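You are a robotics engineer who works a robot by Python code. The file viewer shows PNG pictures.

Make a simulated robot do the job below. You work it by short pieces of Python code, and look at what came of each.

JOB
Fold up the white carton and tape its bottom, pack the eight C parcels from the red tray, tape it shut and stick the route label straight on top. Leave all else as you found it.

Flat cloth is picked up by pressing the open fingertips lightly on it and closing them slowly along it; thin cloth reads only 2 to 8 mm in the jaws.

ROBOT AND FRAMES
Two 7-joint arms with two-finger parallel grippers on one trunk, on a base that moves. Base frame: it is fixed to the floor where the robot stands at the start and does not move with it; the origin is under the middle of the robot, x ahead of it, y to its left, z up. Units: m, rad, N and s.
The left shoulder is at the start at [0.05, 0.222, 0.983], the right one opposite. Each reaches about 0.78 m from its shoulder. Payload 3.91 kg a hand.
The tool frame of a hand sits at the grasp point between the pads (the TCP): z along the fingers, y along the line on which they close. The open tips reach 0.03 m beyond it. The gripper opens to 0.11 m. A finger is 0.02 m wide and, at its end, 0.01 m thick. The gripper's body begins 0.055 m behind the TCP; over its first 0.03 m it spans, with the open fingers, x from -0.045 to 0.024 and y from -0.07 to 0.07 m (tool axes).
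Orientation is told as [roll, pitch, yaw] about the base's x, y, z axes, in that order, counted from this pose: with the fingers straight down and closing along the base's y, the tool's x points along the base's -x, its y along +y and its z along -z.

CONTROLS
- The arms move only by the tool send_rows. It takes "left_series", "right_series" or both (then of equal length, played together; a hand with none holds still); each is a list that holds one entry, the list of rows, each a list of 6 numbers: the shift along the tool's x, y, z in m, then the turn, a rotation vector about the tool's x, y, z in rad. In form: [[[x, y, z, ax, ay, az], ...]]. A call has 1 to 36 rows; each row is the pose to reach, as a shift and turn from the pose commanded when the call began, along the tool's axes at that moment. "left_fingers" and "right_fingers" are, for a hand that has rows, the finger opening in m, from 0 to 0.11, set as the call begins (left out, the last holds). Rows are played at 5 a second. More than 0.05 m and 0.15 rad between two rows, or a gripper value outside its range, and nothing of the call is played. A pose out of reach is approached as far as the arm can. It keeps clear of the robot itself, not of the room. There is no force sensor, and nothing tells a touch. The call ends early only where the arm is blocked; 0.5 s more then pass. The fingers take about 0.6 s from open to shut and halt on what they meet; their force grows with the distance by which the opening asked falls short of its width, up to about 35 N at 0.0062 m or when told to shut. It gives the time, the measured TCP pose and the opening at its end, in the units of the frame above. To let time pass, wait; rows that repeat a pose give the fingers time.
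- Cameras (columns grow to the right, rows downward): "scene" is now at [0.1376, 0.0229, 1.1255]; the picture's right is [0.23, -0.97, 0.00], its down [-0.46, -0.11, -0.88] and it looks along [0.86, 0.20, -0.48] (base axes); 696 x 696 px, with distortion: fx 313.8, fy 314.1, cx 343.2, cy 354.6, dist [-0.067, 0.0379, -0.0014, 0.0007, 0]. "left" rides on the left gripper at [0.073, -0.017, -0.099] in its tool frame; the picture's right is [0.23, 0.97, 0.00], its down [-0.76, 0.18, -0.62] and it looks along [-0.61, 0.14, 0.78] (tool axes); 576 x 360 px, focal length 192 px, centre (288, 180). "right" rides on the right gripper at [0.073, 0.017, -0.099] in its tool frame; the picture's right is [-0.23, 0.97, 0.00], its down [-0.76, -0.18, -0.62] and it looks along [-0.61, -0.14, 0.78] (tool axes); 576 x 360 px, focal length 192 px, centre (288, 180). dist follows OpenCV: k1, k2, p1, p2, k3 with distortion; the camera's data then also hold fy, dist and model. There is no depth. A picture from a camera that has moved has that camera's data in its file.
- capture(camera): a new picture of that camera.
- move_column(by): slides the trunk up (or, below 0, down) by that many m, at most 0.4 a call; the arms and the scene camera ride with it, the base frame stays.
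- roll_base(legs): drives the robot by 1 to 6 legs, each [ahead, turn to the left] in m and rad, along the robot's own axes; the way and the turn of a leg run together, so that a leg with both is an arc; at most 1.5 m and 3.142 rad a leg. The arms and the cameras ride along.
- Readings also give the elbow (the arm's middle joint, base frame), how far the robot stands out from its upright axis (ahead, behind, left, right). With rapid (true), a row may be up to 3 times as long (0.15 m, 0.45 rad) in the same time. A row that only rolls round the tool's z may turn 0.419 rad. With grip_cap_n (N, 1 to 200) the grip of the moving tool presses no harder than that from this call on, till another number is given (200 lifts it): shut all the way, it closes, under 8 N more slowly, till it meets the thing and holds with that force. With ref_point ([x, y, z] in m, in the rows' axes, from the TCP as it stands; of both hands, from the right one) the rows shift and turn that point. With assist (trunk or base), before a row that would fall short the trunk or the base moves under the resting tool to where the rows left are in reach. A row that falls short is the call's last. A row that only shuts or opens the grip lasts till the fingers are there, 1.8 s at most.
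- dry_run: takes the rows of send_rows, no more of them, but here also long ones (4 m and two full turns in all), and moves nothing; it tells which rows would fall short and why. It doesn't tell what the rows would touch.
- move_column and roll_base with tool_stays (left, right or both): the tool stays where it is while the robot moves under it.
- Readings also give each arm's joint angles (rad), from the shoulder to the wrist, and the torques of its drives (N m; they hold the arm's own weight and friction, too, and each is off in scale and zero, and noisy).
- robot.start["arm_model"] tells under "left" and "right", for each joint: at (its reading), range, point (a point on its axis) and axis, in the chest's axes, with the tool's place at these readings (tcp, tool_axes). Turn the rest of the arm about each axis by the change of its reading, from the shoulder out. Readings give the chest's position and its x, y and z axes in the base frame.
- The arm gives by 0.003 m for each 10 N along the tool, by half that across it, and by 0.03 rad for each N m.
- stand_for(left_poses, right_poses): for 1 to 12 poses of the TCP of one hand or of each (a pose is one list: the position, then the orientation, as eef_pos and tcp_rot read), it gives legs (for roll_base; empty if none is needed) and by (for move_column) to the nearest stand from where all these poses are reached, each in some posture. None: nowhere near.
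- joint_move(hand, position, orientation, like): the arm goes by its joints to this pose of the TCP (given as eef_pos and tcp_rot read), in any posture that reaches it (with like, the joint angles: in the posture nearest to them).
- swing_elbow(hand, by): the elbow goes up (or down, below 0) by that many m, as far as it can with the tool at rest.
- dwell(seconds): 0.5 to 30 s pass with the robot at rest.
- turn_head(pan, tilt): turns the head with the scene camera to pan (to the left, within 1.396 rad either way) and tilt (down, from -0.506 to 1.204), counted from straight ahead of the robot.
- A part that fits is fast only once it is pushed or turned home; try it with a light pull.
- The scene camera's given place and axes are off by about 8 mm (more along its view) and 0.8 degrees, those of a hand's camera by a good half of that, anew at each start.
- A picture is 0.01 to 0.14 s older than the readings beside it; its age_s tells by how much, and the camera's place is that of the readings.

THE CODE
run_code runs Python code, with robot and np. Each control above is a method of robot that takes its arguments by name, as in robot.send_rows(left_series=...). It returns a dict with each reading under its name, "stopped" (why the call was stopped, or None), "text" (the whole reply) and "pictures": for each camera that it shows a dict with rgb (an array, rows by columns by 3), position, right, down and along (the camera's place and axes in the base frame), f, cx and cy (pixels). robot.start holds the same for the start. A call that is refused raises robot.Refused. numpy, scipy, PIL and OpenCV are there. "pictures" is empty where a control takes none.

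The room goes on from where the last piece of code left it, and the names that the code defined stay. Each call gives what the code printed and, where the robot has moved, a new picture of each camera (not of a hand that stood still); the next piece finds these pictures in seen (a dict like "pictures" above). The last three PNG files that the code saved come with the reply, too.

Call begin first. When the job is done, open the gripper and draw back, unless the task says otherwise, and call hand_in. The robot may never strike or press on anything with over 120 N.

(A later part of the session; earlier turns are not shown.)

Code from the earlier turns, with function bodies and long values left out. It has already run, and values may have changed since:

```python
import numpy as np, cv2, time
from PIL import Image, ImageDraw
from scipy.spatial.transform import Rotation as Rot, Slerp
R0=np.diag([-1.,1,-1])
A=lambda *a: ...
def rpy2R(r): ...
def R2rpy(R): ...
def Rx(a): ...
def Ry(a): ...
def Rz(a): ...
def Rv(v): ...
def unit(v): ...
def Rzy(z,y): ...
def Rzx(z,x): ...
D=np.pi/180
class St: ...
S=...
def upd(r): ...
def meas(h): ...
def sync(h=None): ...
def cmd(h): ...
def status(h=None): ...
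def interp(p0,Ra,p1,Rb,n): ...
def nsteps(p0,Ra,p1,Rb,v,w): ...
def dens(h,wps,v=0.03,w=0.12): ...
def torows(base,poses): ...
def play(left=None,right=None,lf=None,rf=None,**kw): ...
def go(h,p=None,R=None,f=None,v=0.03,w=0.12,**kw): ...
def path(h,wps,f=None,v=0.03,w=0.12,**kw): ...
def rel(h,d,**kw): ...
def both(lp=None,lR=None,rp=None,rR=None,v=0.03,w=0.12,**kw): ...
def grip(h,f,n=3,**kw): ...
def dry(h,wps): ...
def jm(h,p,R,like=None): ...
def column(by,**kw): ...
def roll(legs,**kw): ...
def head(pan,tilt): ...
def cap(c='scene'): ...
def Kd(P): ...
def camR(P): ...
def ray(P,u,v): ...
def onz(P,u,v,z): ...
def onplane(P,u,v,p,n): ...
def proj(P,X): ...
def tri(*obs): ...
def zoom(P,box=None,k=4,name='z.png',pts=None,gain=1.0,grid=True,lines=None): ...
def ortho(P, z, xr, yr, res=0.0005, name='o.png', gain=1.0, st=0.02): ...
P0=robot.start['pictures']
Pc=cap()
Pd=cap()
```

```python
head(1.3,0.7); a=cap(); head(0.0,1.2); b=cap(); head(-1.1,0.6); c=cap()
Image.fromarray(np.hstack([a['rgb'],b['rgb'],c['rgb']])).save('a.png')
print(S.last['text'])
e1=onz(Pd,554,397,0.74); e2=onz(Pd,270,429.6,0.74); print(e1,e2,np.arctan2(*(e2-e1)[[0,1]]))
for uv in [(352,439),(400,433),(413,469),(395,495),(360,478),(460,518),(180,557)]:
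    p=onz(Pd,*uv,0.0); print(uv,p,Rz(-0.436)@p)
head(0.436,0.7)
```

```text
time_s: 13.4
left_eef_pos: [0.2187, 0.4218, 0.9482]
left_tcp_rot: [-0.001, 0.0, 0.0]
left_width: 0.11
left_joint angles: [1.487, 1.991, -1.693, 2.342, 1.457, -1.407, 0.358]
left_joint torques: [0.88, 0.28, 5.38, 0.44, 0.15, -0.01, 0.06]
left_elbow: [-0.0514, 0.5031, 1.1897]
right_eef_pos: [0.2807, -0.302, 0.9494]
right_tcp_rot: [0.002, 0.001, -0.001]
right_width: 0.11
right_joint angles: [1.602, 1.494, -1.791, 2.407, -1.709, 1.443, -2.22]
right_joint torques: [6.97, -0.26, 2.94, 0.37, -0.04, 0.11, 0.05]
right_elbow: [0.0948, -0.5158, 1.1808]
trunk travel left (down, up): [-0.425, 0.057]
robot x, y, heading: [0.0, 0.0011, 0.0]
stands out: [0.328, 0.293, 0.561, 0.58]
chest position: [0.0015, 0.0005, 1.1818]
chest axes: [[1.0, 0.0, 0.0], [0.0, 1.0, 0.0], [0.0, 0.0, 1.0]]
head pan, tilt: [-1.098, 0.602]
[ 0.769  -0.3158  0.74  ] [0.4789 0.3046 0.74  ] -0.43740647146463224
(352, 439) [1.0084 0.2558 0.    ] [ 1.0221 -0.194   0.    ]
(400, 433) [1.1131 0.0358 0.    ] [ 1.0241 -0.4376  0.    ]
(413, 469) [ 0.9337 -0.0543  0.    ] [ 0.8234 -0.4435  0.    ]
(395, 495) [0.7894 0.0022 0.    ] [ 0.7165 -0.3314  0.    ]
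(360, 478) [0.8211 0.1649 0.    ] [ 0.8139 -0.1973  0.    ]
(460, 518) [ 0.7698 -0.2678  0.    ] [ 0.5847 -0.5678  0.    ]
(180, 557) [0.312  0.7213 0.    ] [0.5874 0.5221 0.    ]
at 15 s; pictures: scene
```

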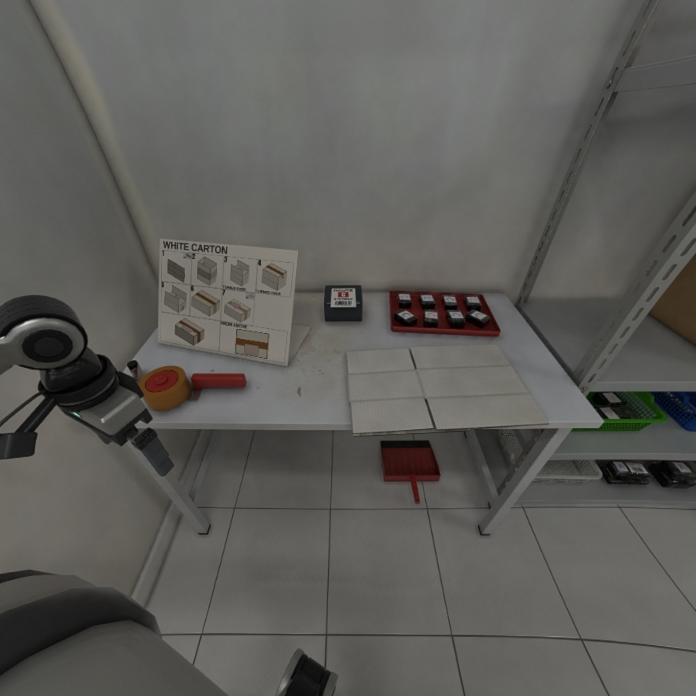

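View /workdir/runs/start0/a.png

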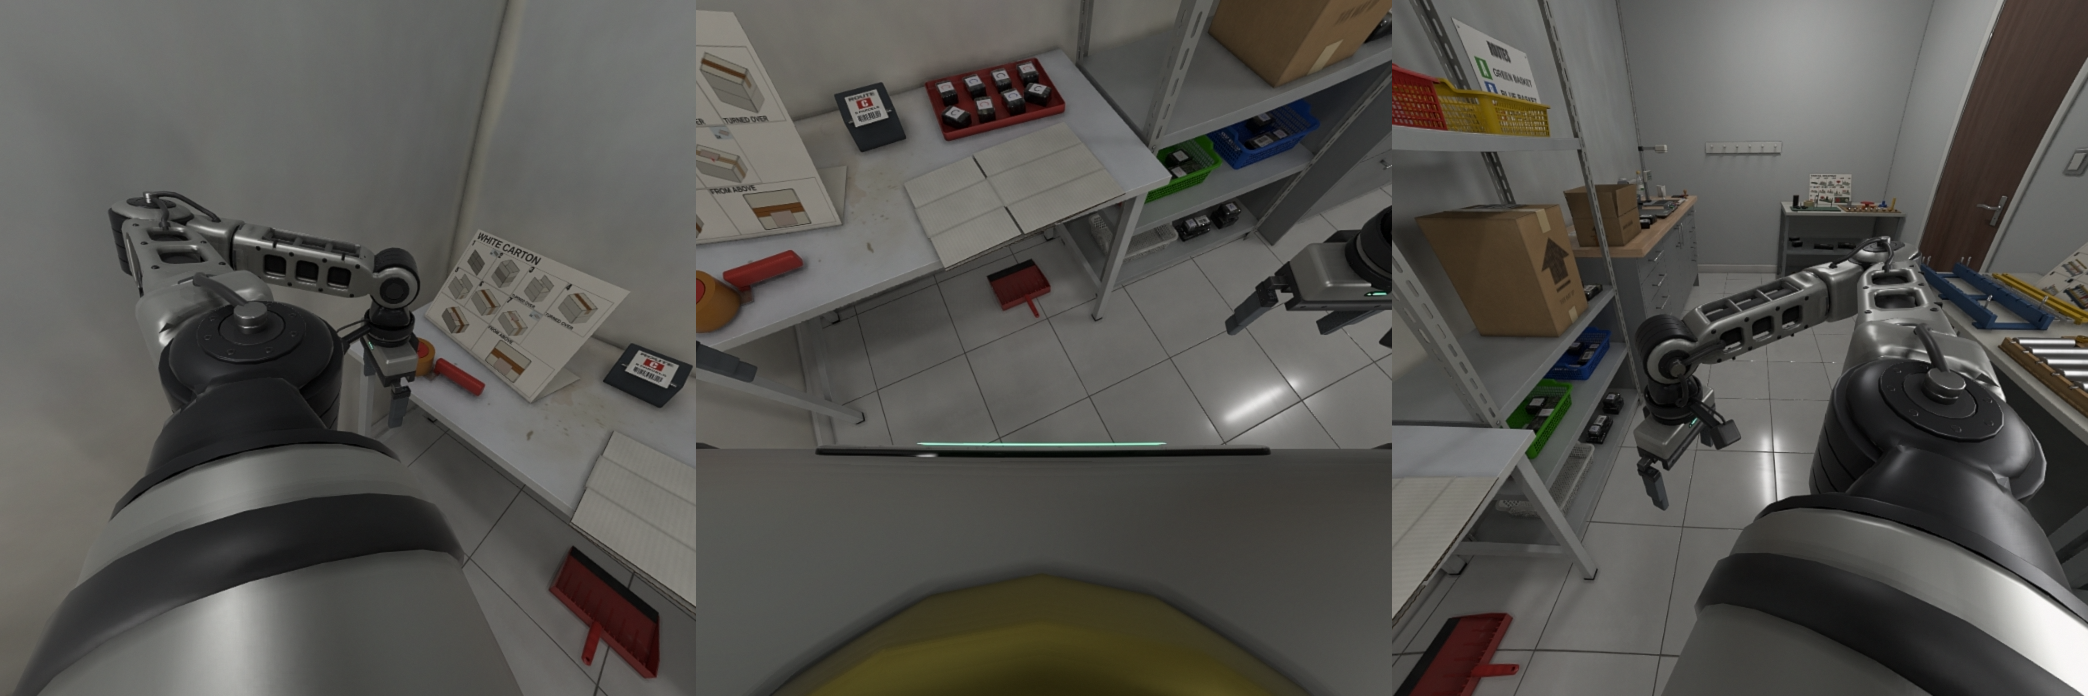

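```python
lib2 = r'''
TH=0.437; RT=Rz(-TH)   # base -> table axes
def convP(p):
    if p.get('conv'): return p
    q=dict(p); q['conv']=True
    for k in ('position','right','down','along'): q[k]=RT@np.array(p[k],float)
    return q
def upd(r):
    if 'left_eef_pos' in r: S.last=r
    for c,p in list(r.get('pictures',{}).items()):
        q=convP(p); q['cam']=c; q['st']={k:v for k,v in S.last.items() if k not in('pictures','text')}; S.pics[c]=q
    if r.get('stopped'): print('STOPPED:',r['stopped'])
    return r
def cap(c='scene'):
    upd(robot.capture(camera=c)); return S.pics[c]
def meas(h,st=None):
    st=st or S.last
    return RT@np.array(st[h+'_eef_pos'],float), RT@rpy2R(st[h+'_tcp_rot'])
def basepose():
    x,y,t=S.last['robot x, y, heading']; p=RT@A(x,y,0); return A(p[0],p[1],t-TH)
def chest():
    return RT@np.array(S.last['chest position']), RT@np.array(S.last['chest axes']).T
def status(h=None):
    r=S.last
    for k in ([h] if h else ['left','right']):
        p,R=meas(k); pc,Rc=S.cmd[k]
        print(k,'p',np.round(p,4),'z',np.round(R[:,2],2),'y',np.round(R[:,1],2),'w',r[k+'_width'],'err mm',np.round((p-pc)*1000,1),'deg',np.round(Rot.from_matrix(R@Rc.T).as_rotvec()/D,1),'\n   q',r[k+'_joint angles'],'elb',np.round(RT@r[k+'_elbow'],3),'tq',r[k+'_joint torques'])
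    print('t',r['time_s'],'base',np.round(basepose(),4),'chest z',r['chest position'][2])
def jm(h,p,R,like=None):
    a=dict(hand=h,position=[float(x) for x in RT.T@np.array(p,float)],orientation=[float(x) for x in R2rpy(RT.T@R)])
    if like is not None: a['like']=[float(x) for x in like]
    r=upd(robot.joint_move(**a)); sync(h); return r
AM=robot.start['arm_model']
def fk(h,q,full=False):
    m=AM[h]; R=np.eye(3); t=np.zeros(3); pts=[]; axs=[]
    for i in range(7):
        p=np.array(m['point'][i]); a=np.array(m['axis'][i]); a=a/np.linalg.norm(a)
        pts.append(R@p+t); axs.append(R@a)
        th=q[i]-m['at'][i]; K=np.array([[0,-a[2],a[1]],[a[2],0,-a[0]],[-a[1],a[0],0]])
        Ri=np.eye(3)+np.sin(th)*K+(1-np.cos(th))*K@K
        t=R@(p-Ri@p)+t; R=R@Ri
    P=R@np.array(m['tcp'])+t; Rt=R@np.array(m['tool_axes']).T
    return (P,Rt,np.array(pts),np.array(axs)) if full else (P,Rt)
def jac(h,q):
    P,Rt,pts,axs=fk(h,q,True); return P,Rt,np.vstack([np.cross(axs,P-pts).T,axs.T])
def ik(h,p,R,q0=None,ch=None,it=80,center=0.1):
    cp,cR=ch or chest(); p=cR.T@(np.array(p,float)-cp); R=cR.T@R
    lim=np.array(AM[h]['range']); q=np.array(S.last[h+'_joint angles'] if q0 is None else q0,float)
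    mid=lim.mean(1); half=(lim[:,1]-lim[:,0])/2
    for k in range(it):
        P,Rt,J=jac(h,q); e=np.r_[p-P,0.3*Rot.from_matrix(R@Rt.T).as_rotvec()]; J=J.copy(); J[3:]*=0.3
        Ji=J.T@np.linalg.inv(J@J.T+2e-4*np.eye(6)); dq=Ji@e
        if k<it*0.7: dq+=(np.eye(7)-Ji@J)@(-center*3*((q-mid)/half)**7)
        elif np.linalg.norm(e)<2e-4: break
        dq*=min(1,0.4/max(1e-9,np.abs(dq).max())); q=np.clip(q+dq,lim[:,0],lim[:,1])
    P,Rt=fk(h,q); err=np.linalg.norm(np.r_[p-P,0.3*Rot.from_matrix(R@Rt.T).as_rotvec()])
    return q,err,float(np.minimum(q-lim[:,0],lim[:,1]-q).min())
def elbow(h,q,ch=None):
    cp,cR=ch or chest(); return cp+cR@fk(h,q,True)[2][3]
def iks(h,p,R,ch=None,n=10,show=True):
    lim=np.array(AM[h]['range']); rng=np.random.default_rng(0); out=[]
    for k in range(n):
        q,e,m=ik(h,p,R,None if k==0 else rng.uniform(lim[:,0],lim[:,1]),ch)
        if e<0.002 and not any(np.abs(q-o[0]).max()<0.5 for o in out): out.append((q,m))
    out.sort(key=lambda o:-o[1])
    if show:
        for q,m in out: print('  ',h,np.round(q,2),'margin %.2f'%m,'elb',np.round(elbow(h,q,ch),2))
        if not out: print('  ',h,'no ik')
    return out
'''
open('lib2.py','w').write(lib2); exec(lib2)
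sync()
for h in ('left','right'):
    P,R,pts,axs=fk(h,S.last[h+'_joint angles'],True); cp,cR=chest(); print(cp+cR@P,meas(h)[0], np.linalg.norm(np.diff(pts,axis=0),axis=1), np.linalg.norm(pts[3]-pts[1]),np.linalg.norm(pts[5]-pts[3]))
    print(fk(h,np.zeros(7),True))
roll([[0.2,0],[0,0.437]]); head(0,0.75); status()
```

```text
[0.3782 0.2886 0.9482] [0.3767 0.2896 0.9482] [0.0644 0.0893 0.2092 0.0943 0.1958 0.055 ] 0.29828853044340337 0.28867013743538605
(array([ 0.0501,  0.2222, -0.7756]), array([[-1.    ,  0.0001, -0.0001],
       [ 0.0001,  1.    , -0.0002],
       [ 0.0001, -0.0002, -1.    ]]), array([[ 0.05  ,  0.1578,  0.    ],
       [ 0.05  ,  0.2222,  0.    ],
       [ 0.05  ,  0.2223, -0.0893],
       [ 0.0701,  0.2223, -0.2976],
       [ 0.0501,  0.2222, -0.3898],
       [ 0.0501,  0.2222, -0.5856],
       [ 0.0501,  0.2223, -0.6406]]), array([[ 0.    , -1.    ,  0.    ],
       [ 1.    ,  0.    , -0.0001],
       [ 0.0001,  0.0001,  1.    ],
       [ 0.0001, -1.    ,  0.0001],
       [ 0.0001,  0.0001,  1.    ],
       [-0.    , -1.    ,  0.0001],
       [ 0.0001,  0.0002,  1.    ]]))
[ 0.1277 -0.3925  0.9492] [ 0.1264 -0.3924  0.9494] [0.0644 0.0893 0.2093 0.0943 0.1959 0.055 ] 0.29828663289257085 0.2886922630607992
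(array([ 0.0501, -0.2222, -0.7756]), array([[-1.    ,  0.0001, -0.0001],
       [ 0.0001,  1.    , -0.    ],
       [ 0.0001, -0.    , -1.    ]]), array([[ 0.05  , -0.1578,  0.    ],
       [ 0.05  , -0.2222,  0.    ],
       [ 0.05  , -0.2223, -0.0893],
       [ 0.07  , -0.2223, -0.2976],
       [ 0.0501, -0.2222, -0.3898],
       [ 0.0501, -0.2222, -0.5856],
       [ 0.0501, -0.2222, -0.6406]]), array([[ 0.    , -1.    ,  0.    ],
       [-1.    ,  0.    ,  0.0001],
       [-0.    , -0.0001, -1.    ],
       [-0.    , -1.    ,  0.    ],
       [-0.0001, -0.    , -1.    ],
       [-0.    , -1.    ,  0.    ],
       [-0.0001, -0.    , -1.    ]]))
left p [0.4064 0.3353 0.9479] z [-0. -0. -1.] y [-0.  1. -0.] w 0.11 err mm [-0.2  0.2 -0.1] deg [0. 0. 0.] 
   q [1.487, 1.995, -1.689, 2.344, 1.457, -1.407, 0.356] elb [0.132 0.411 1.187] tq [0.96, 0.63, 5.56, 0.66, 0.15, -0.04, 0.03]
right p [ 0.4696 -0.3883  0.95  ] z [-0. -0. -1.] y [-0.  1.  0.] w 0.11 err mm [0.2 0.4 0.1] deg [ 0.  -0.   0.1] 
   q [1.6, 1.496, -1.789, 2.407, -1.71, 1.443, -2.222] elb [ 0.28  -0.605  1.176] tq [7.02, -0.39, 2.96, 0.38, -0.04, 0.11, 0.04]
t 19.7 base [ 0.184  -0.0865 -0.002 ] chest z 1.1824
at 20 s; pictures: scene, right, left
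```

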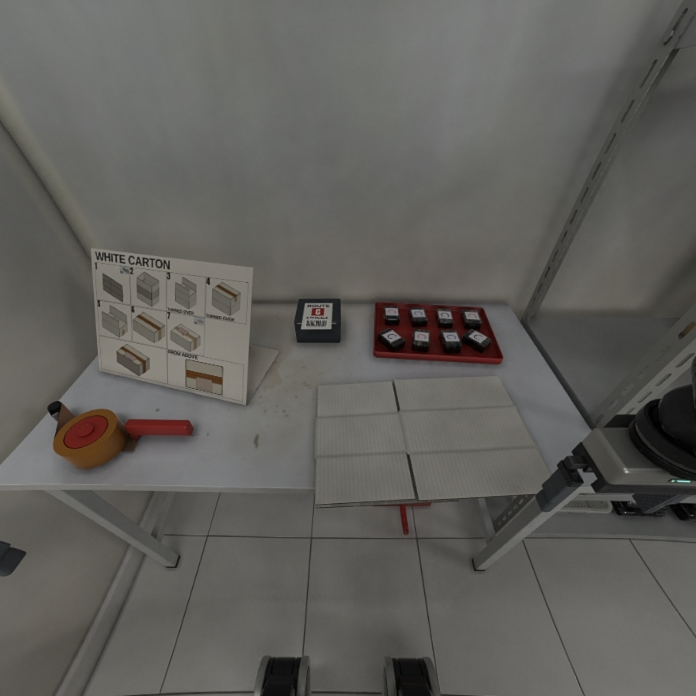

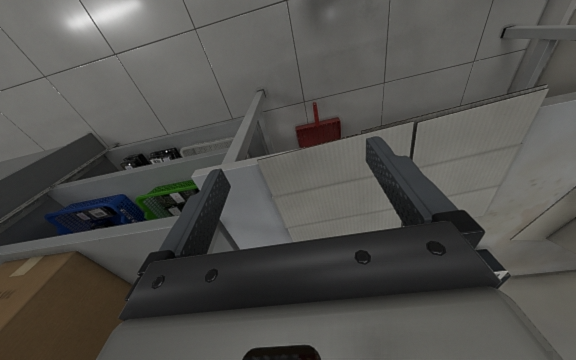

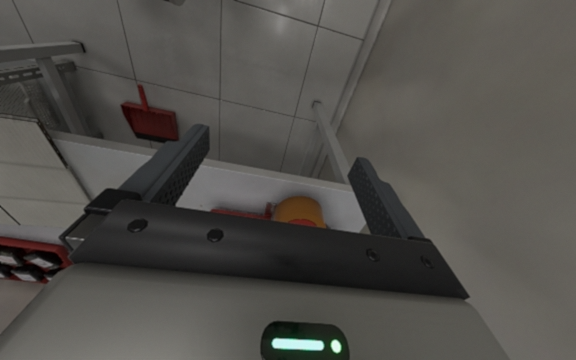

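```python
Pa=cap(); S.Pstart=Pa
ortho(Pa,0.74,(0.5,1.2),(-0.68,0.62),res=0.0008,st=0.1,gain=1.4,name='a.png')
zoom(Pa,(30,380,210,490),8,'b.png',gain=1.6)
zoom(Pa,(280,285,360,355),12,'c.png',gain=1.6)
```

```text
at 20 s; pictures: a.png, b.png, c.png
```

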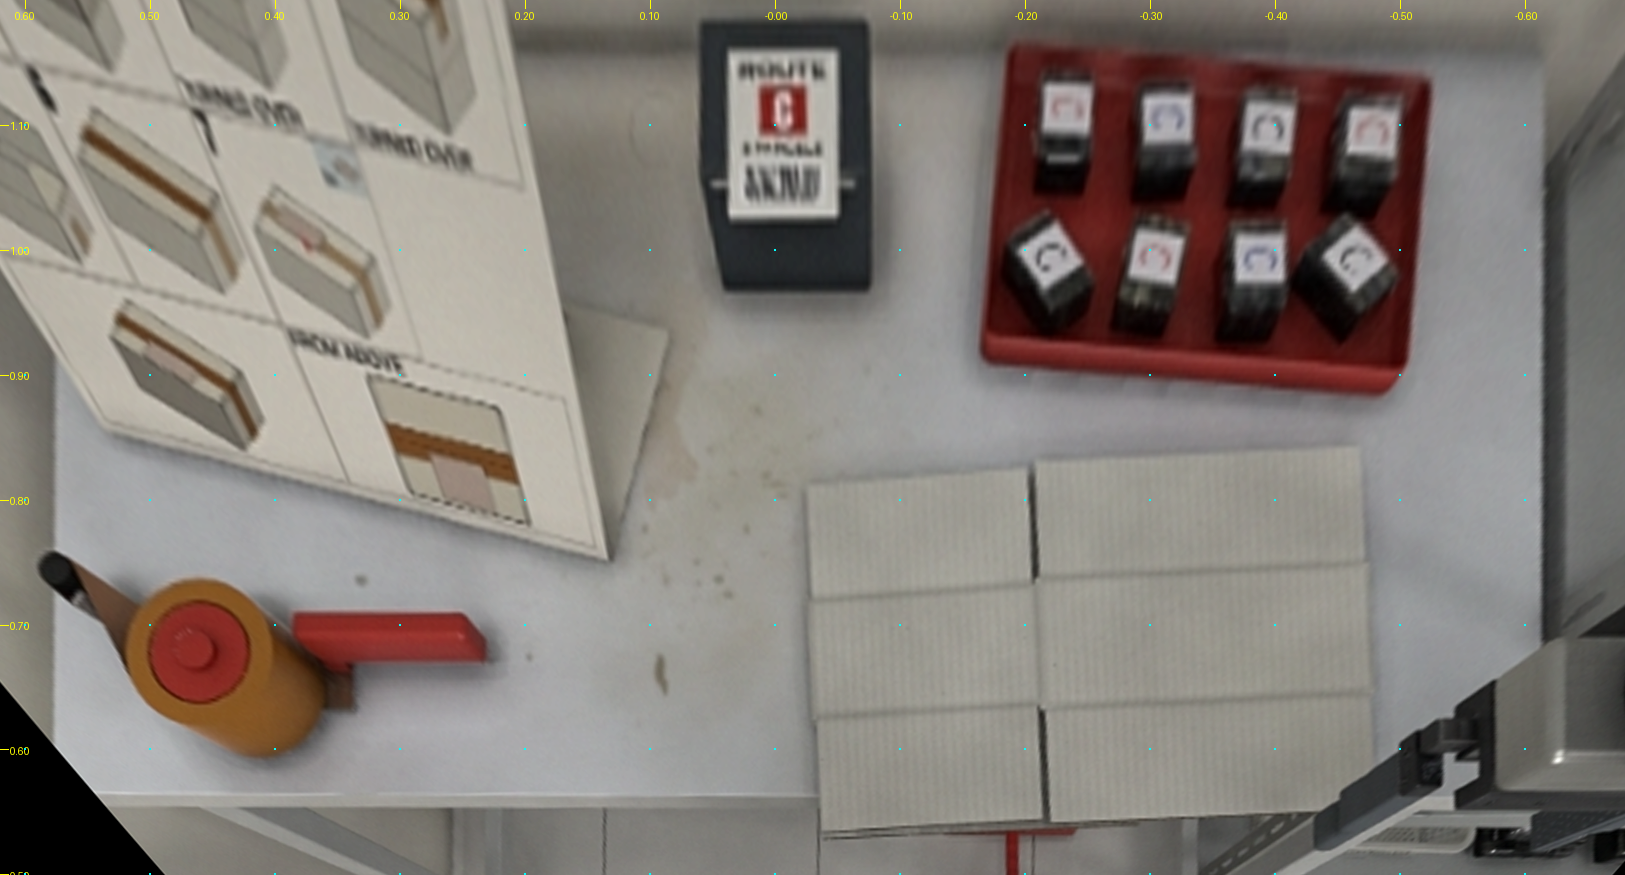

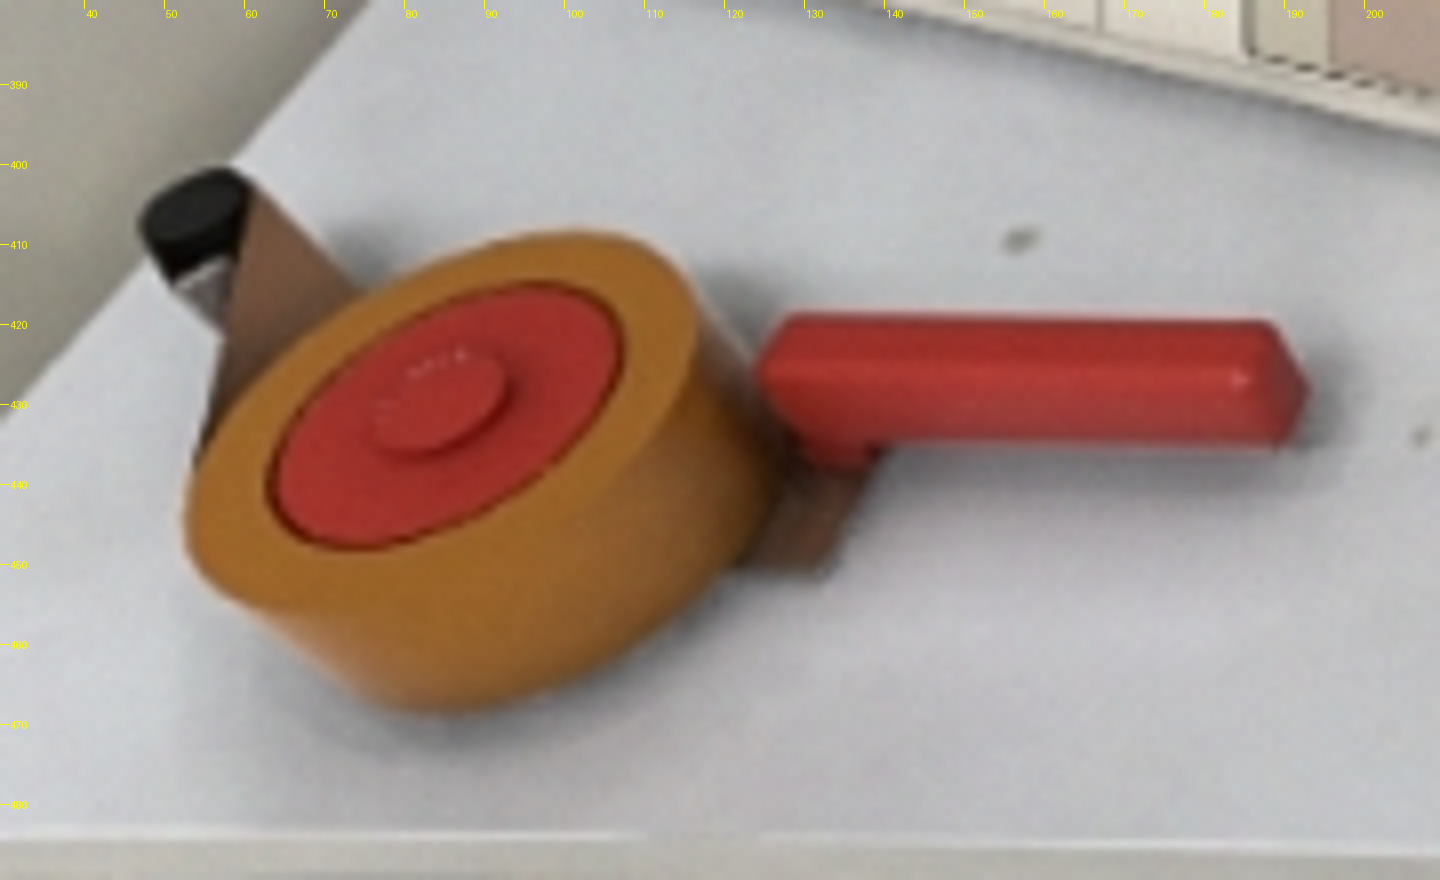

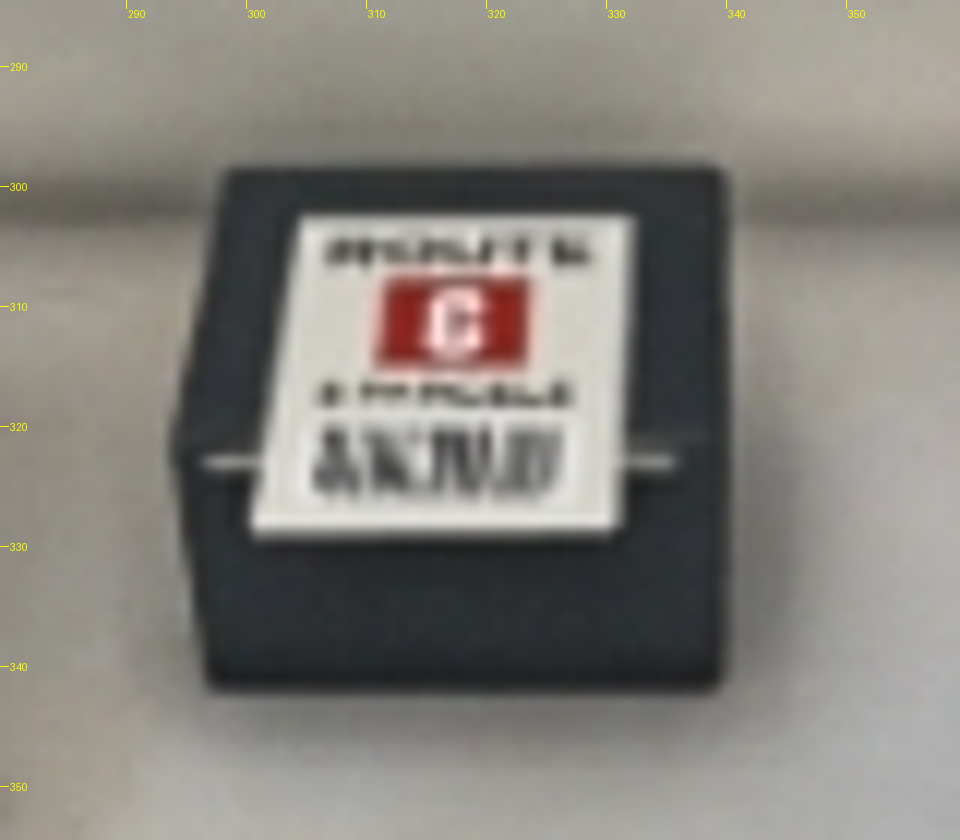

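```python
Rd=R0.copy()
iks('left',(0.68,0.40,0.90),Rd,n=1)
dry('left',[((0.68,0.42,0.90),Rd)])
go('left',(0.68,0.42,0.90),Rd,v=0.04); status('left')
G1=S.pics['left']
zoom(G1,(120,0,500,220),4,'a.png',gain=1.6)
```

```text
left [ 1.33  1.05 -1.5   1.06  1.53 -1.39  0.01] margin 0.62 elb [0.4  0.38 1.14]
every row is in reach
NOTE: ["left joints allow a turn about the tool's z of: [2.793, -2.967]"]
left p [0.6804 0.4222 0.8992] z [-0. -0. -1.] y [-0.  1. -0.] w 0.11 err mm [ 0.4  2.2 -0.8] deg [-0.2  0.2  0.2] 
   q [1.405, 1.037, -1.649, 0.965, 1.63, -1.344, -0.077] elb [0.404 0.379 1.155] tq [11.31, 1.66, 5.32, -0.25, 0.04, 0.05, 0.07]
t 21.8 base [ 0.1839 -0.0866 -0.002 ] chest z 1.1837
at 22 s; pictures: scene, left, a.png
```

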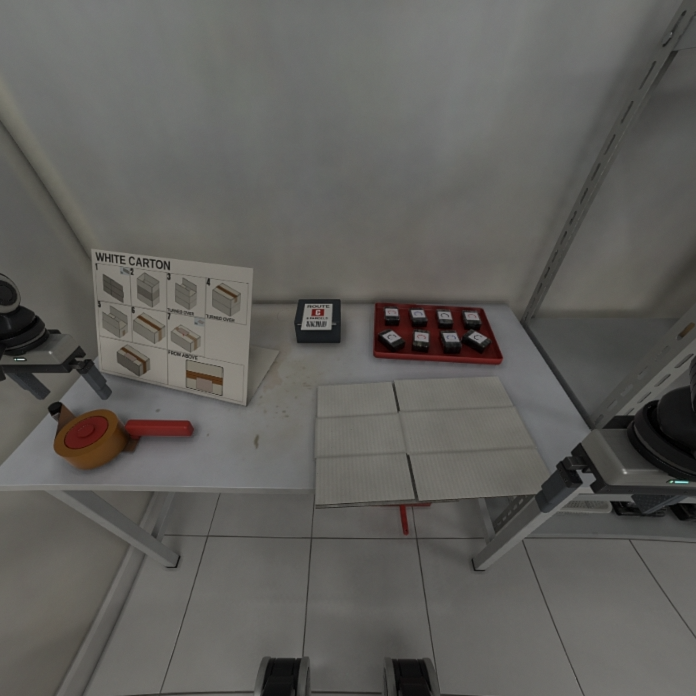

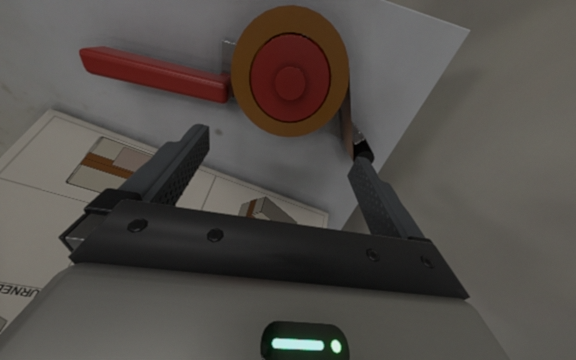

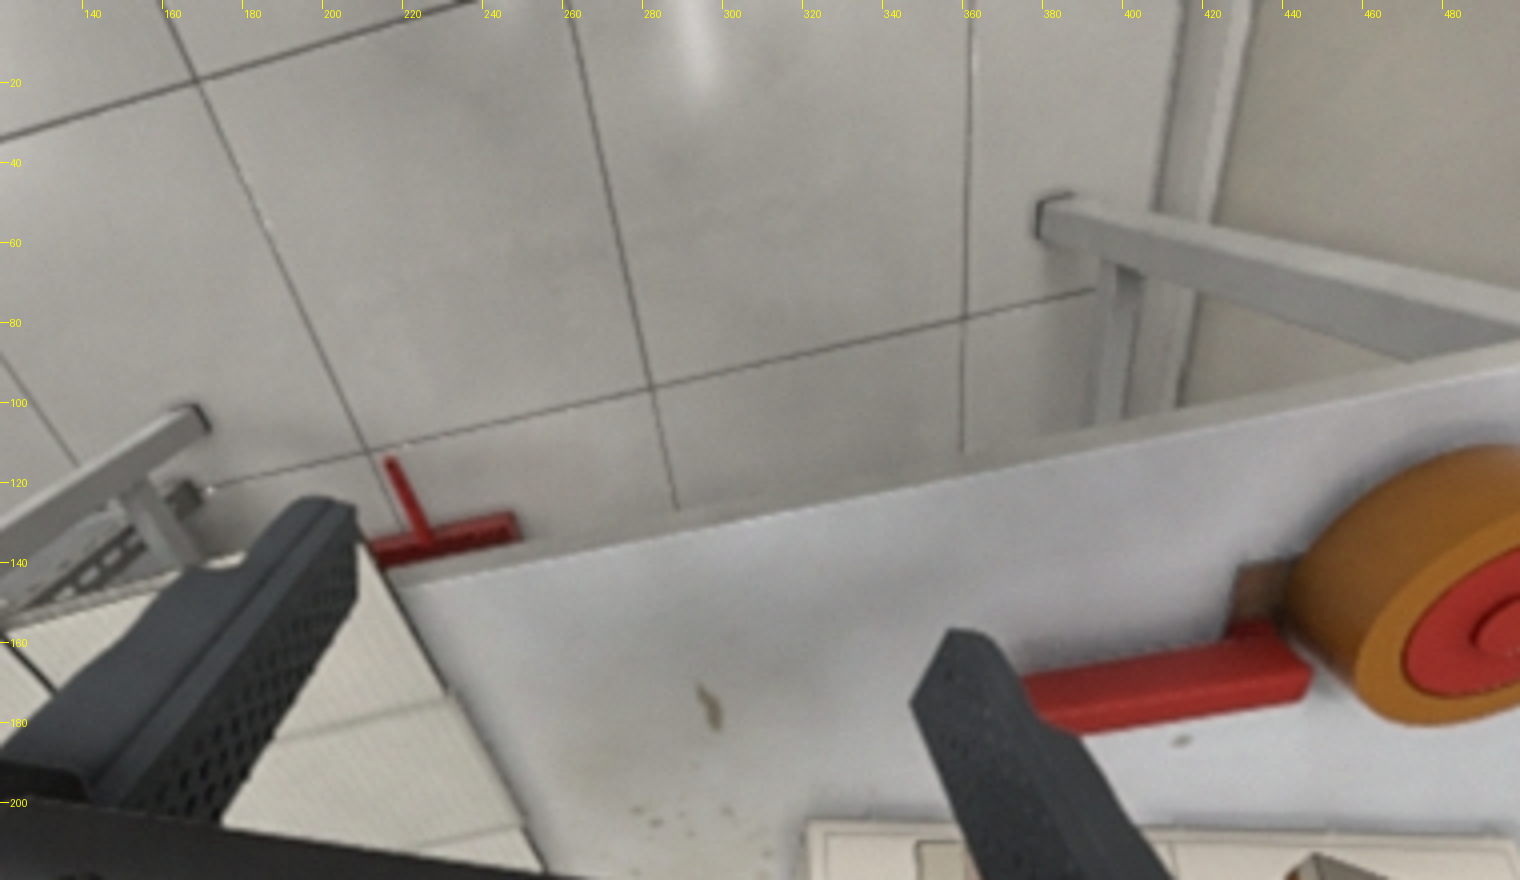

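```python
G1=cap('left')
go('left',(0.745,0.47,0.885),Rd,v=0.03); G2=cap('left'); status('left')
zoom(G2,(180,0,400,170),7,'a.png',gain=1.8)
ortho(G2,0.77,(0.57,0.78),(0.2,0.58),res=0.00025,st=0.02,gain=1.8,name='b.png')
```

```text
NOTE: ['left hand out of reach, approached as far as the arm can: row 2 (row 2: the arm is stretched; short by 0.003 m and 0.0 rad)', "left joints allow a turn about the tool's z of: [2.443, -3.491]"]
left p [0.7213 0.4504 0.8888] z [ 0.  0. -1.] y [-0.  1.  0.] w 0.11 err mm [-23.7 -19.6   3.8] deg [ 0.  -0.2  0.2] 
   q [1.358, 0.648, -1.588, 0.164, 1.689, -1.377, -0.492] elb [0.481 0.302 1.134] tq [13.64, 1.42, 1.83, -0.96, 0.14, 0.1, 0.07]
t 22.9 base [ 0.1839 -0.0865 -0.002 ] chest z 1.1837
at 23 s; pictures: scene, left, a.png, b.png
```

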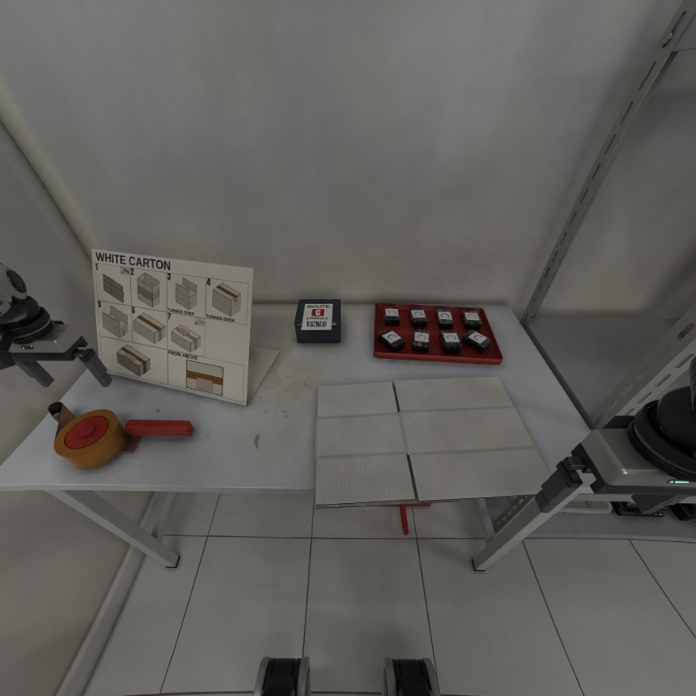

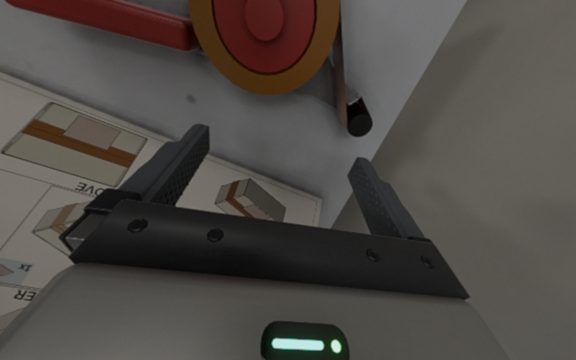

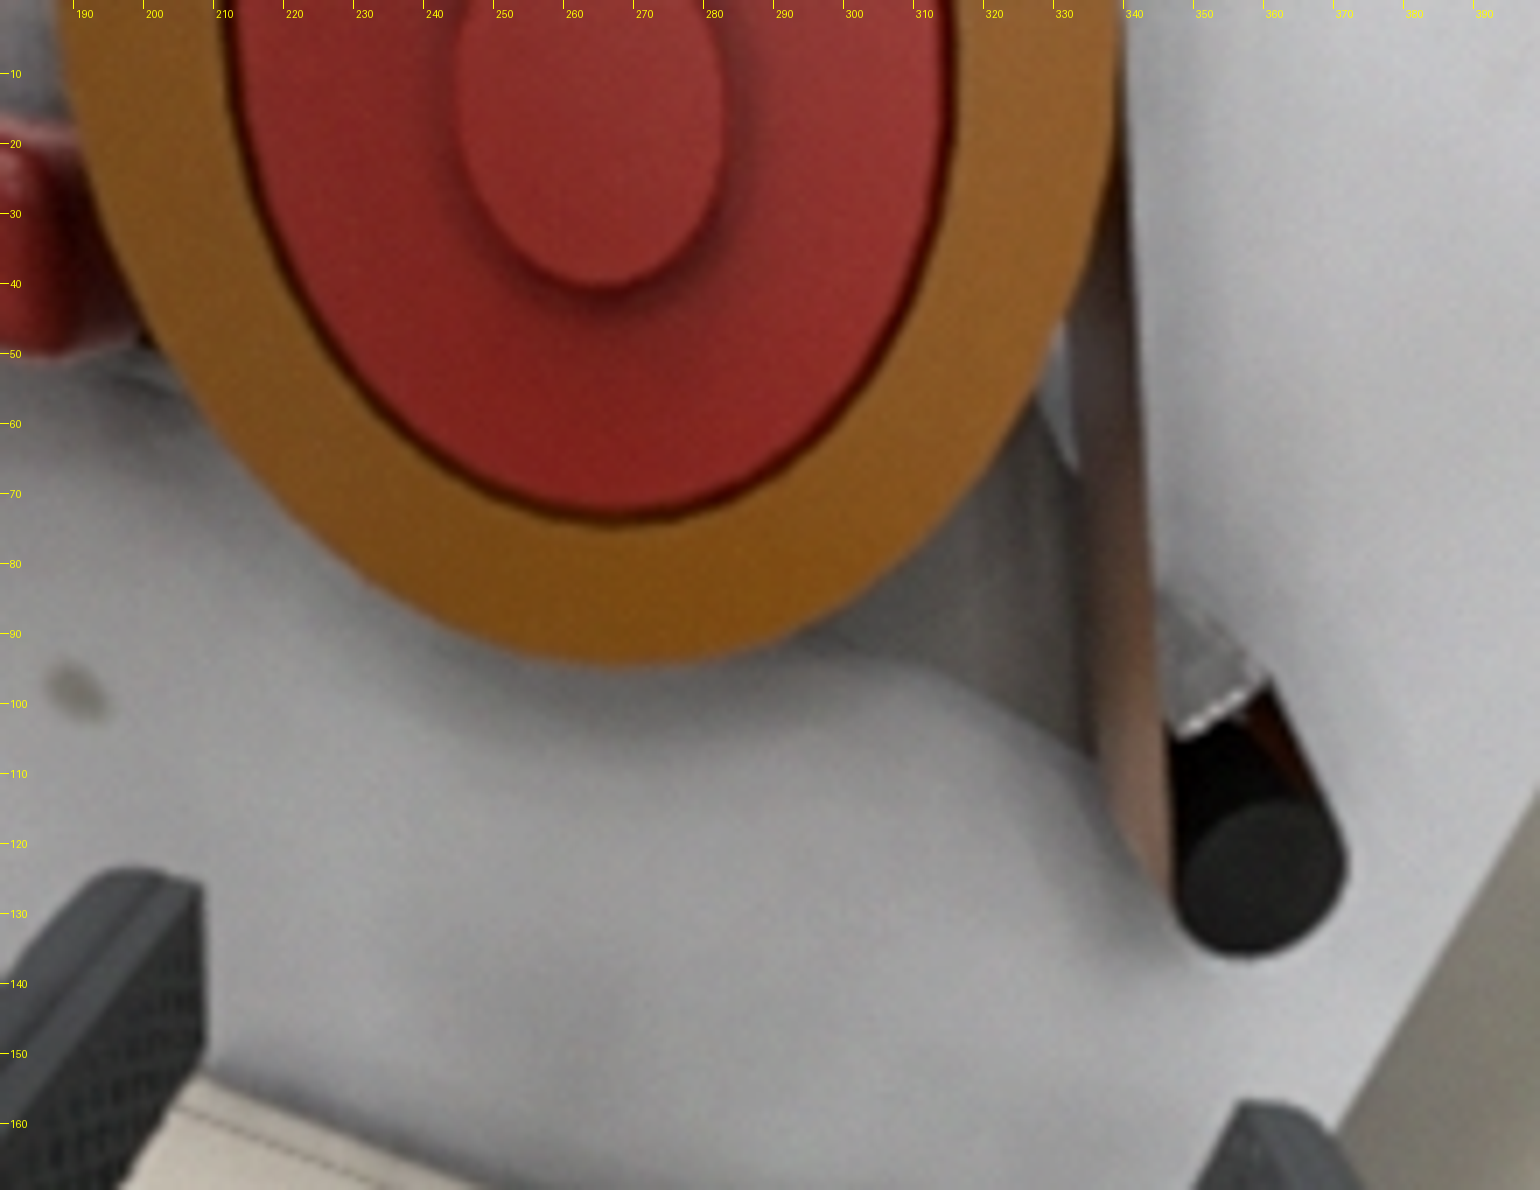

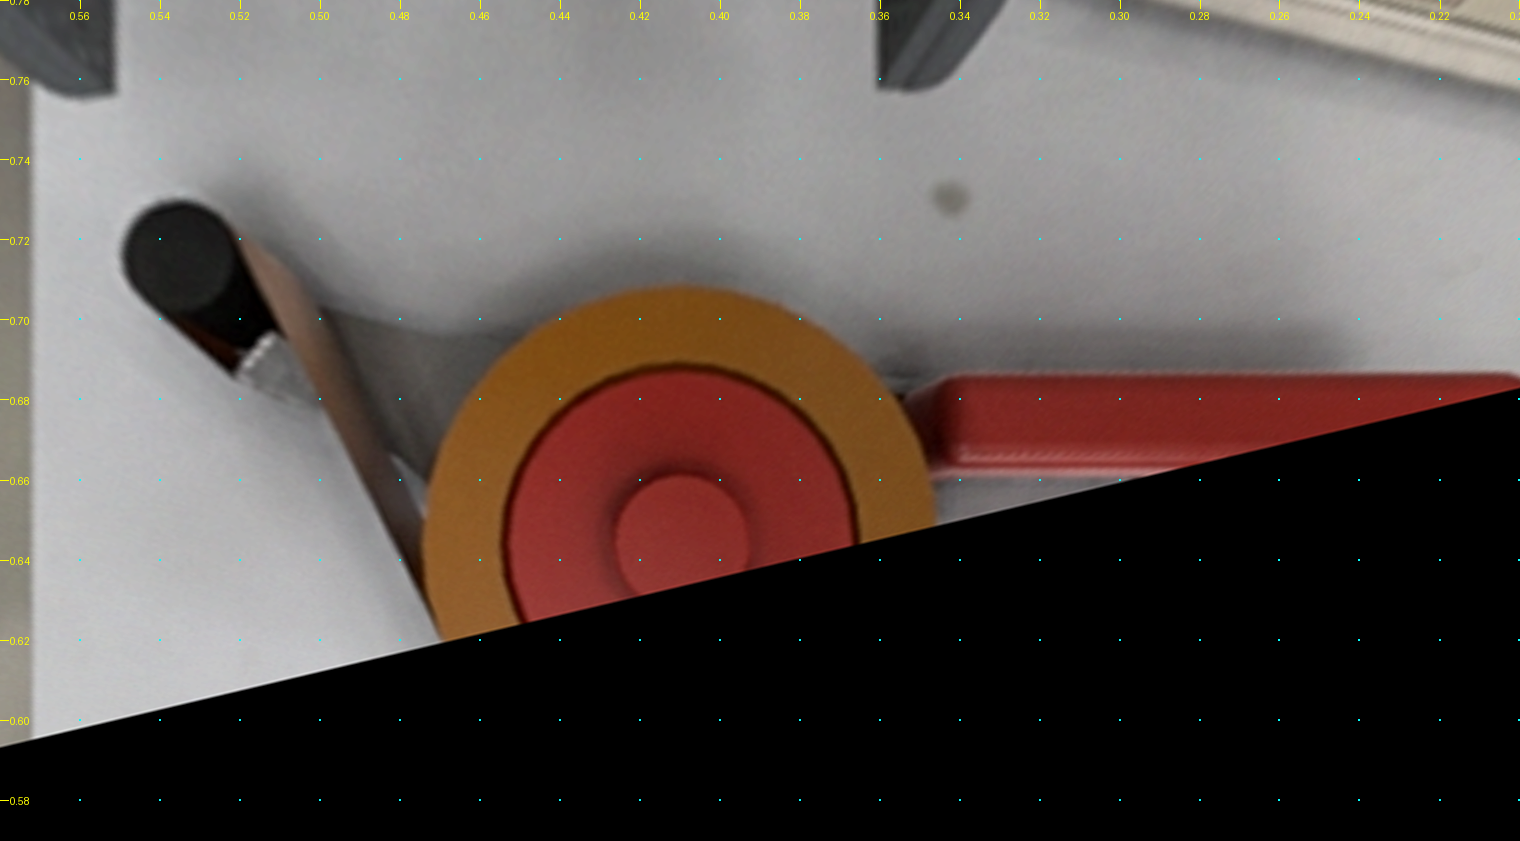

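```python
lib3 = r'''
def play(left=None,right=None,lf=None,rf=None,**kw):
    tr={}
    if left is not None: tr['left']=list(left)
    if right is not None: tr['right']=list(right)
    n=max(len(t) for t in tr.values())
    for t in tr.values(): t+=[t[-1]]*(n-len(t))
    i=0
    while i<n:
        m=min(36,n-i)
        for h,t in tr.items():
            for j in range(m):
                if Rot.from_matrix(S.cmd[h][1].T@t[i+j][1]).magnitude()>2.9: m=j; break
        a=dict(kw)
        for h,t in tr.items():
            a[h+'_series']=[torows(S.cmd[h],t[i:i+m])]
            f=lf if h=='left' else rf
            if f is not None: a[h+'_fingers']=float(f)
        r=upd(robot.send_rows(**a))
        for h,t in tr.items(): S.cmd[h]=(t[i+m-1][0].copy(),t[i+m-1][1].copy())
        ex=[l for l in r['text'].split('\n') if l.strip() and 'joints allow' not in l and not l.startswith(('time_s','left_','right_','trunk travel','robot x','stands out','chest ','head pan'))]
        if ex: print('NOTE:',ex)
        if r.get('stopped') or any('out of reach' in e or 'short' in e for e in ex):
            for h in tr: sync(h)
            if S.strict: raise RuntimeError('move ended early')
            return r
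        i+=m
    return r
S.strict=True
CAMT={'left':A(0.073,-0.017,-0.099),'right':A(0.073,0.017,-0.099)}
def lookpose(h,X,R,d,ang=14*D):
    dirv=A(-np.sin(ang),0.14*(1 if h=='left' else -1)*np.sin(ang)/0.61,np.cos(ang))
    return np.array(X,float)-R@(unit(dirv)*d+CAMT[h])
'''
open('lib3.py','w').write(lib3); exec(lib3)
sync()
S.cal=[G1,G2,Pa]
R=Rzy((0.85,0.15,-0.55),(0,1,0))
p=lookpose('left',(0.87,0.33,0.87),R,0.26); print(p)
dry('left',[((0.62,0.33,0.95),Rd),(p,R)])
```

```text
[0.7482 0.3102 0.9609]
every row is in reach
at 23 s; pictures: scene
```

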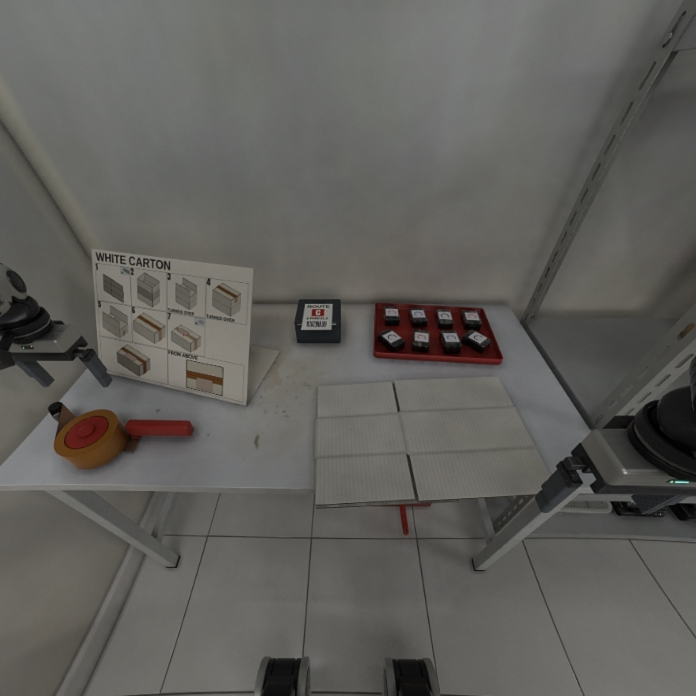

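```python
path('left',[((0.62,0.33,0.95),Rd),(p,R)],v=0.04); C1=cap('left'); S.cal.append(C1)
im=zoom(C1,(100,0,480,230),4,'a.png',gain=1.6,grid=False).rotate(180); im.save('a.png')
```

```text
at 27 s; pictures: scene, left, a.png
```

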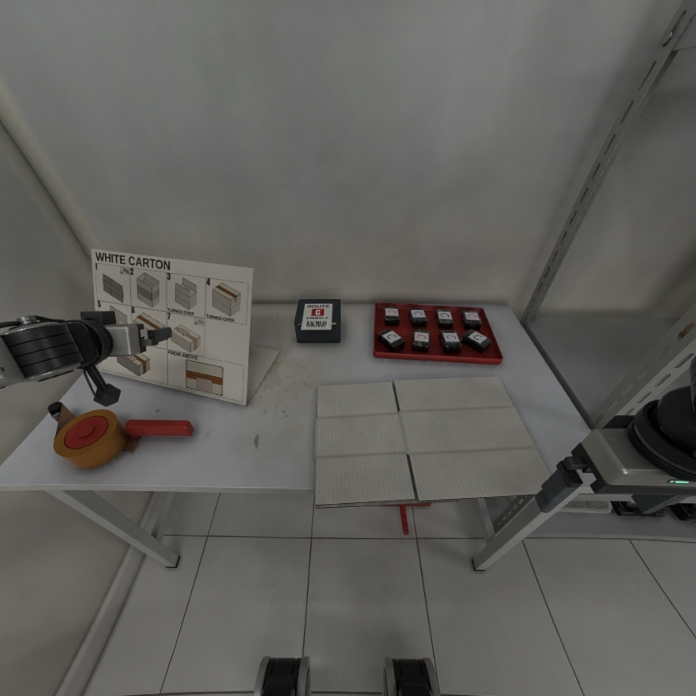

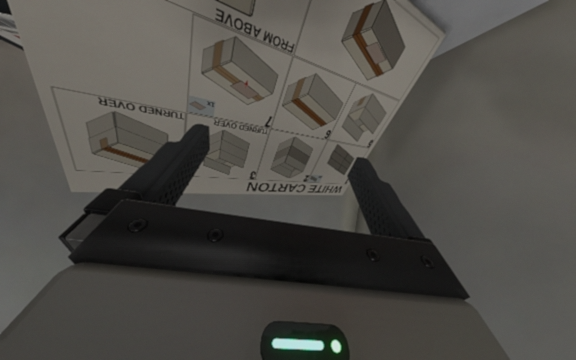

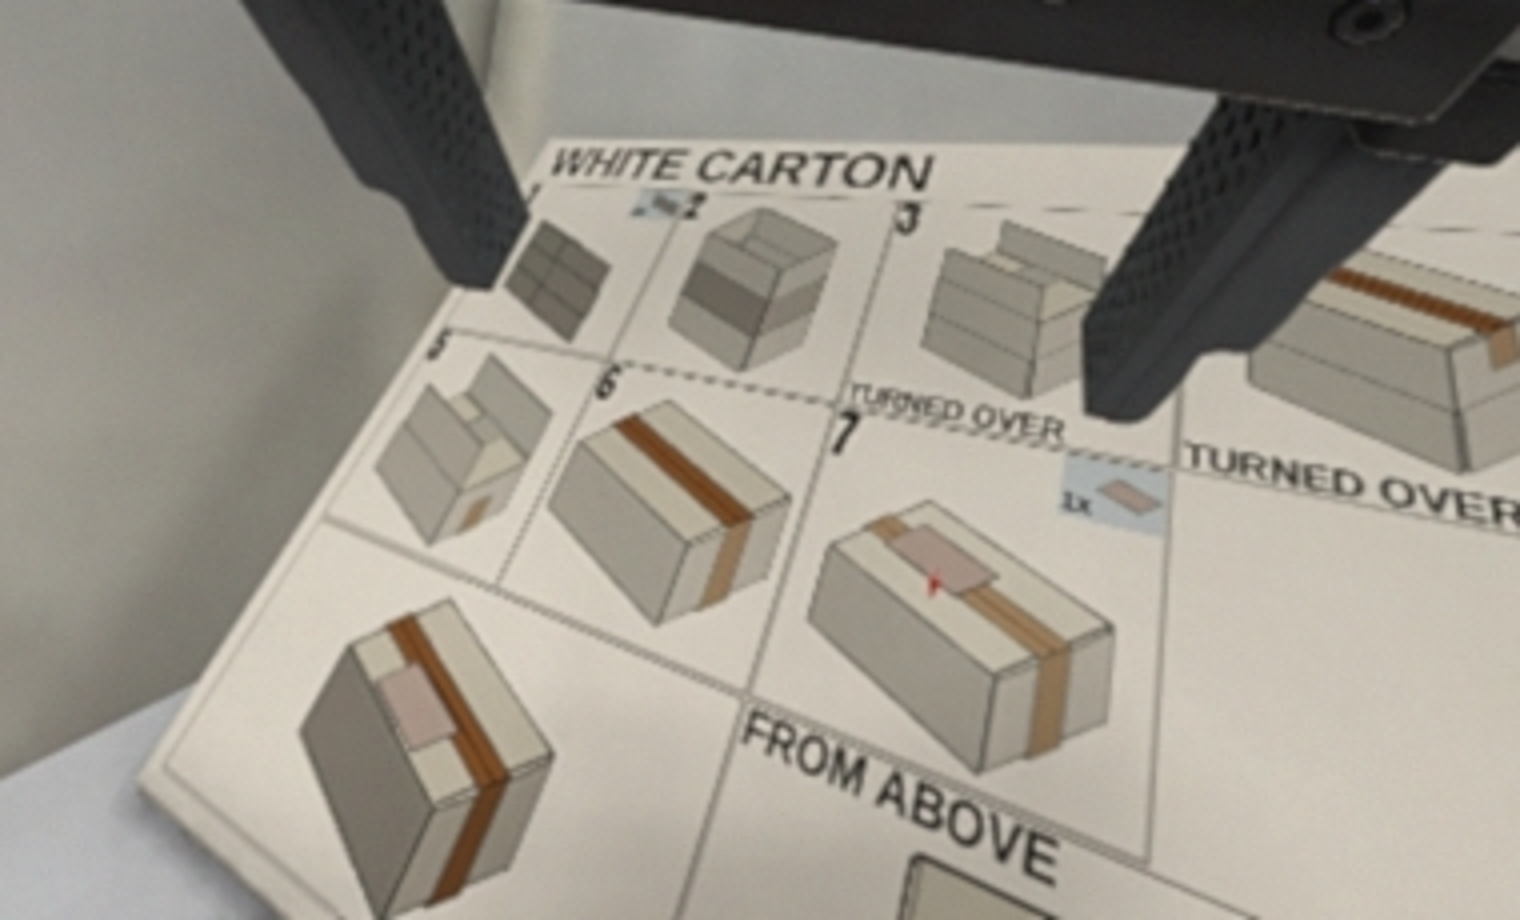

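```python
go('left',(0.58,0.25,0.97),Rd,v=0.04)
R=Rzy((1,0.2,-0.45),(0,1,0))
p=lookpose('right',(0.545,-0.22,0.745),R,0.17,ang=22*D); print(p, p+R@CAMT['right'])
iks('right',p,R,n=5)
dry('right',[(p,R)])
```

```text
[ 0.4972 -0.2328  0.777 ] [ 0.3757 -0.2339  0.7516]
   right [-0.74 -0.21 -0.01  2.01 -2.21  0.28  2.02] margin 0.19 elb [ 0.06 -0.25  0.96]
right hand would fall short: row 1 (row 1: joint 4 at its end (1 is at the shoulder); short by 0.185 m and 0.925 rad; another posture of the arm reaches the last pose; with assist the robot looks for a place from which the rows are in reach)
at 29 s; pictures: scene, left
```

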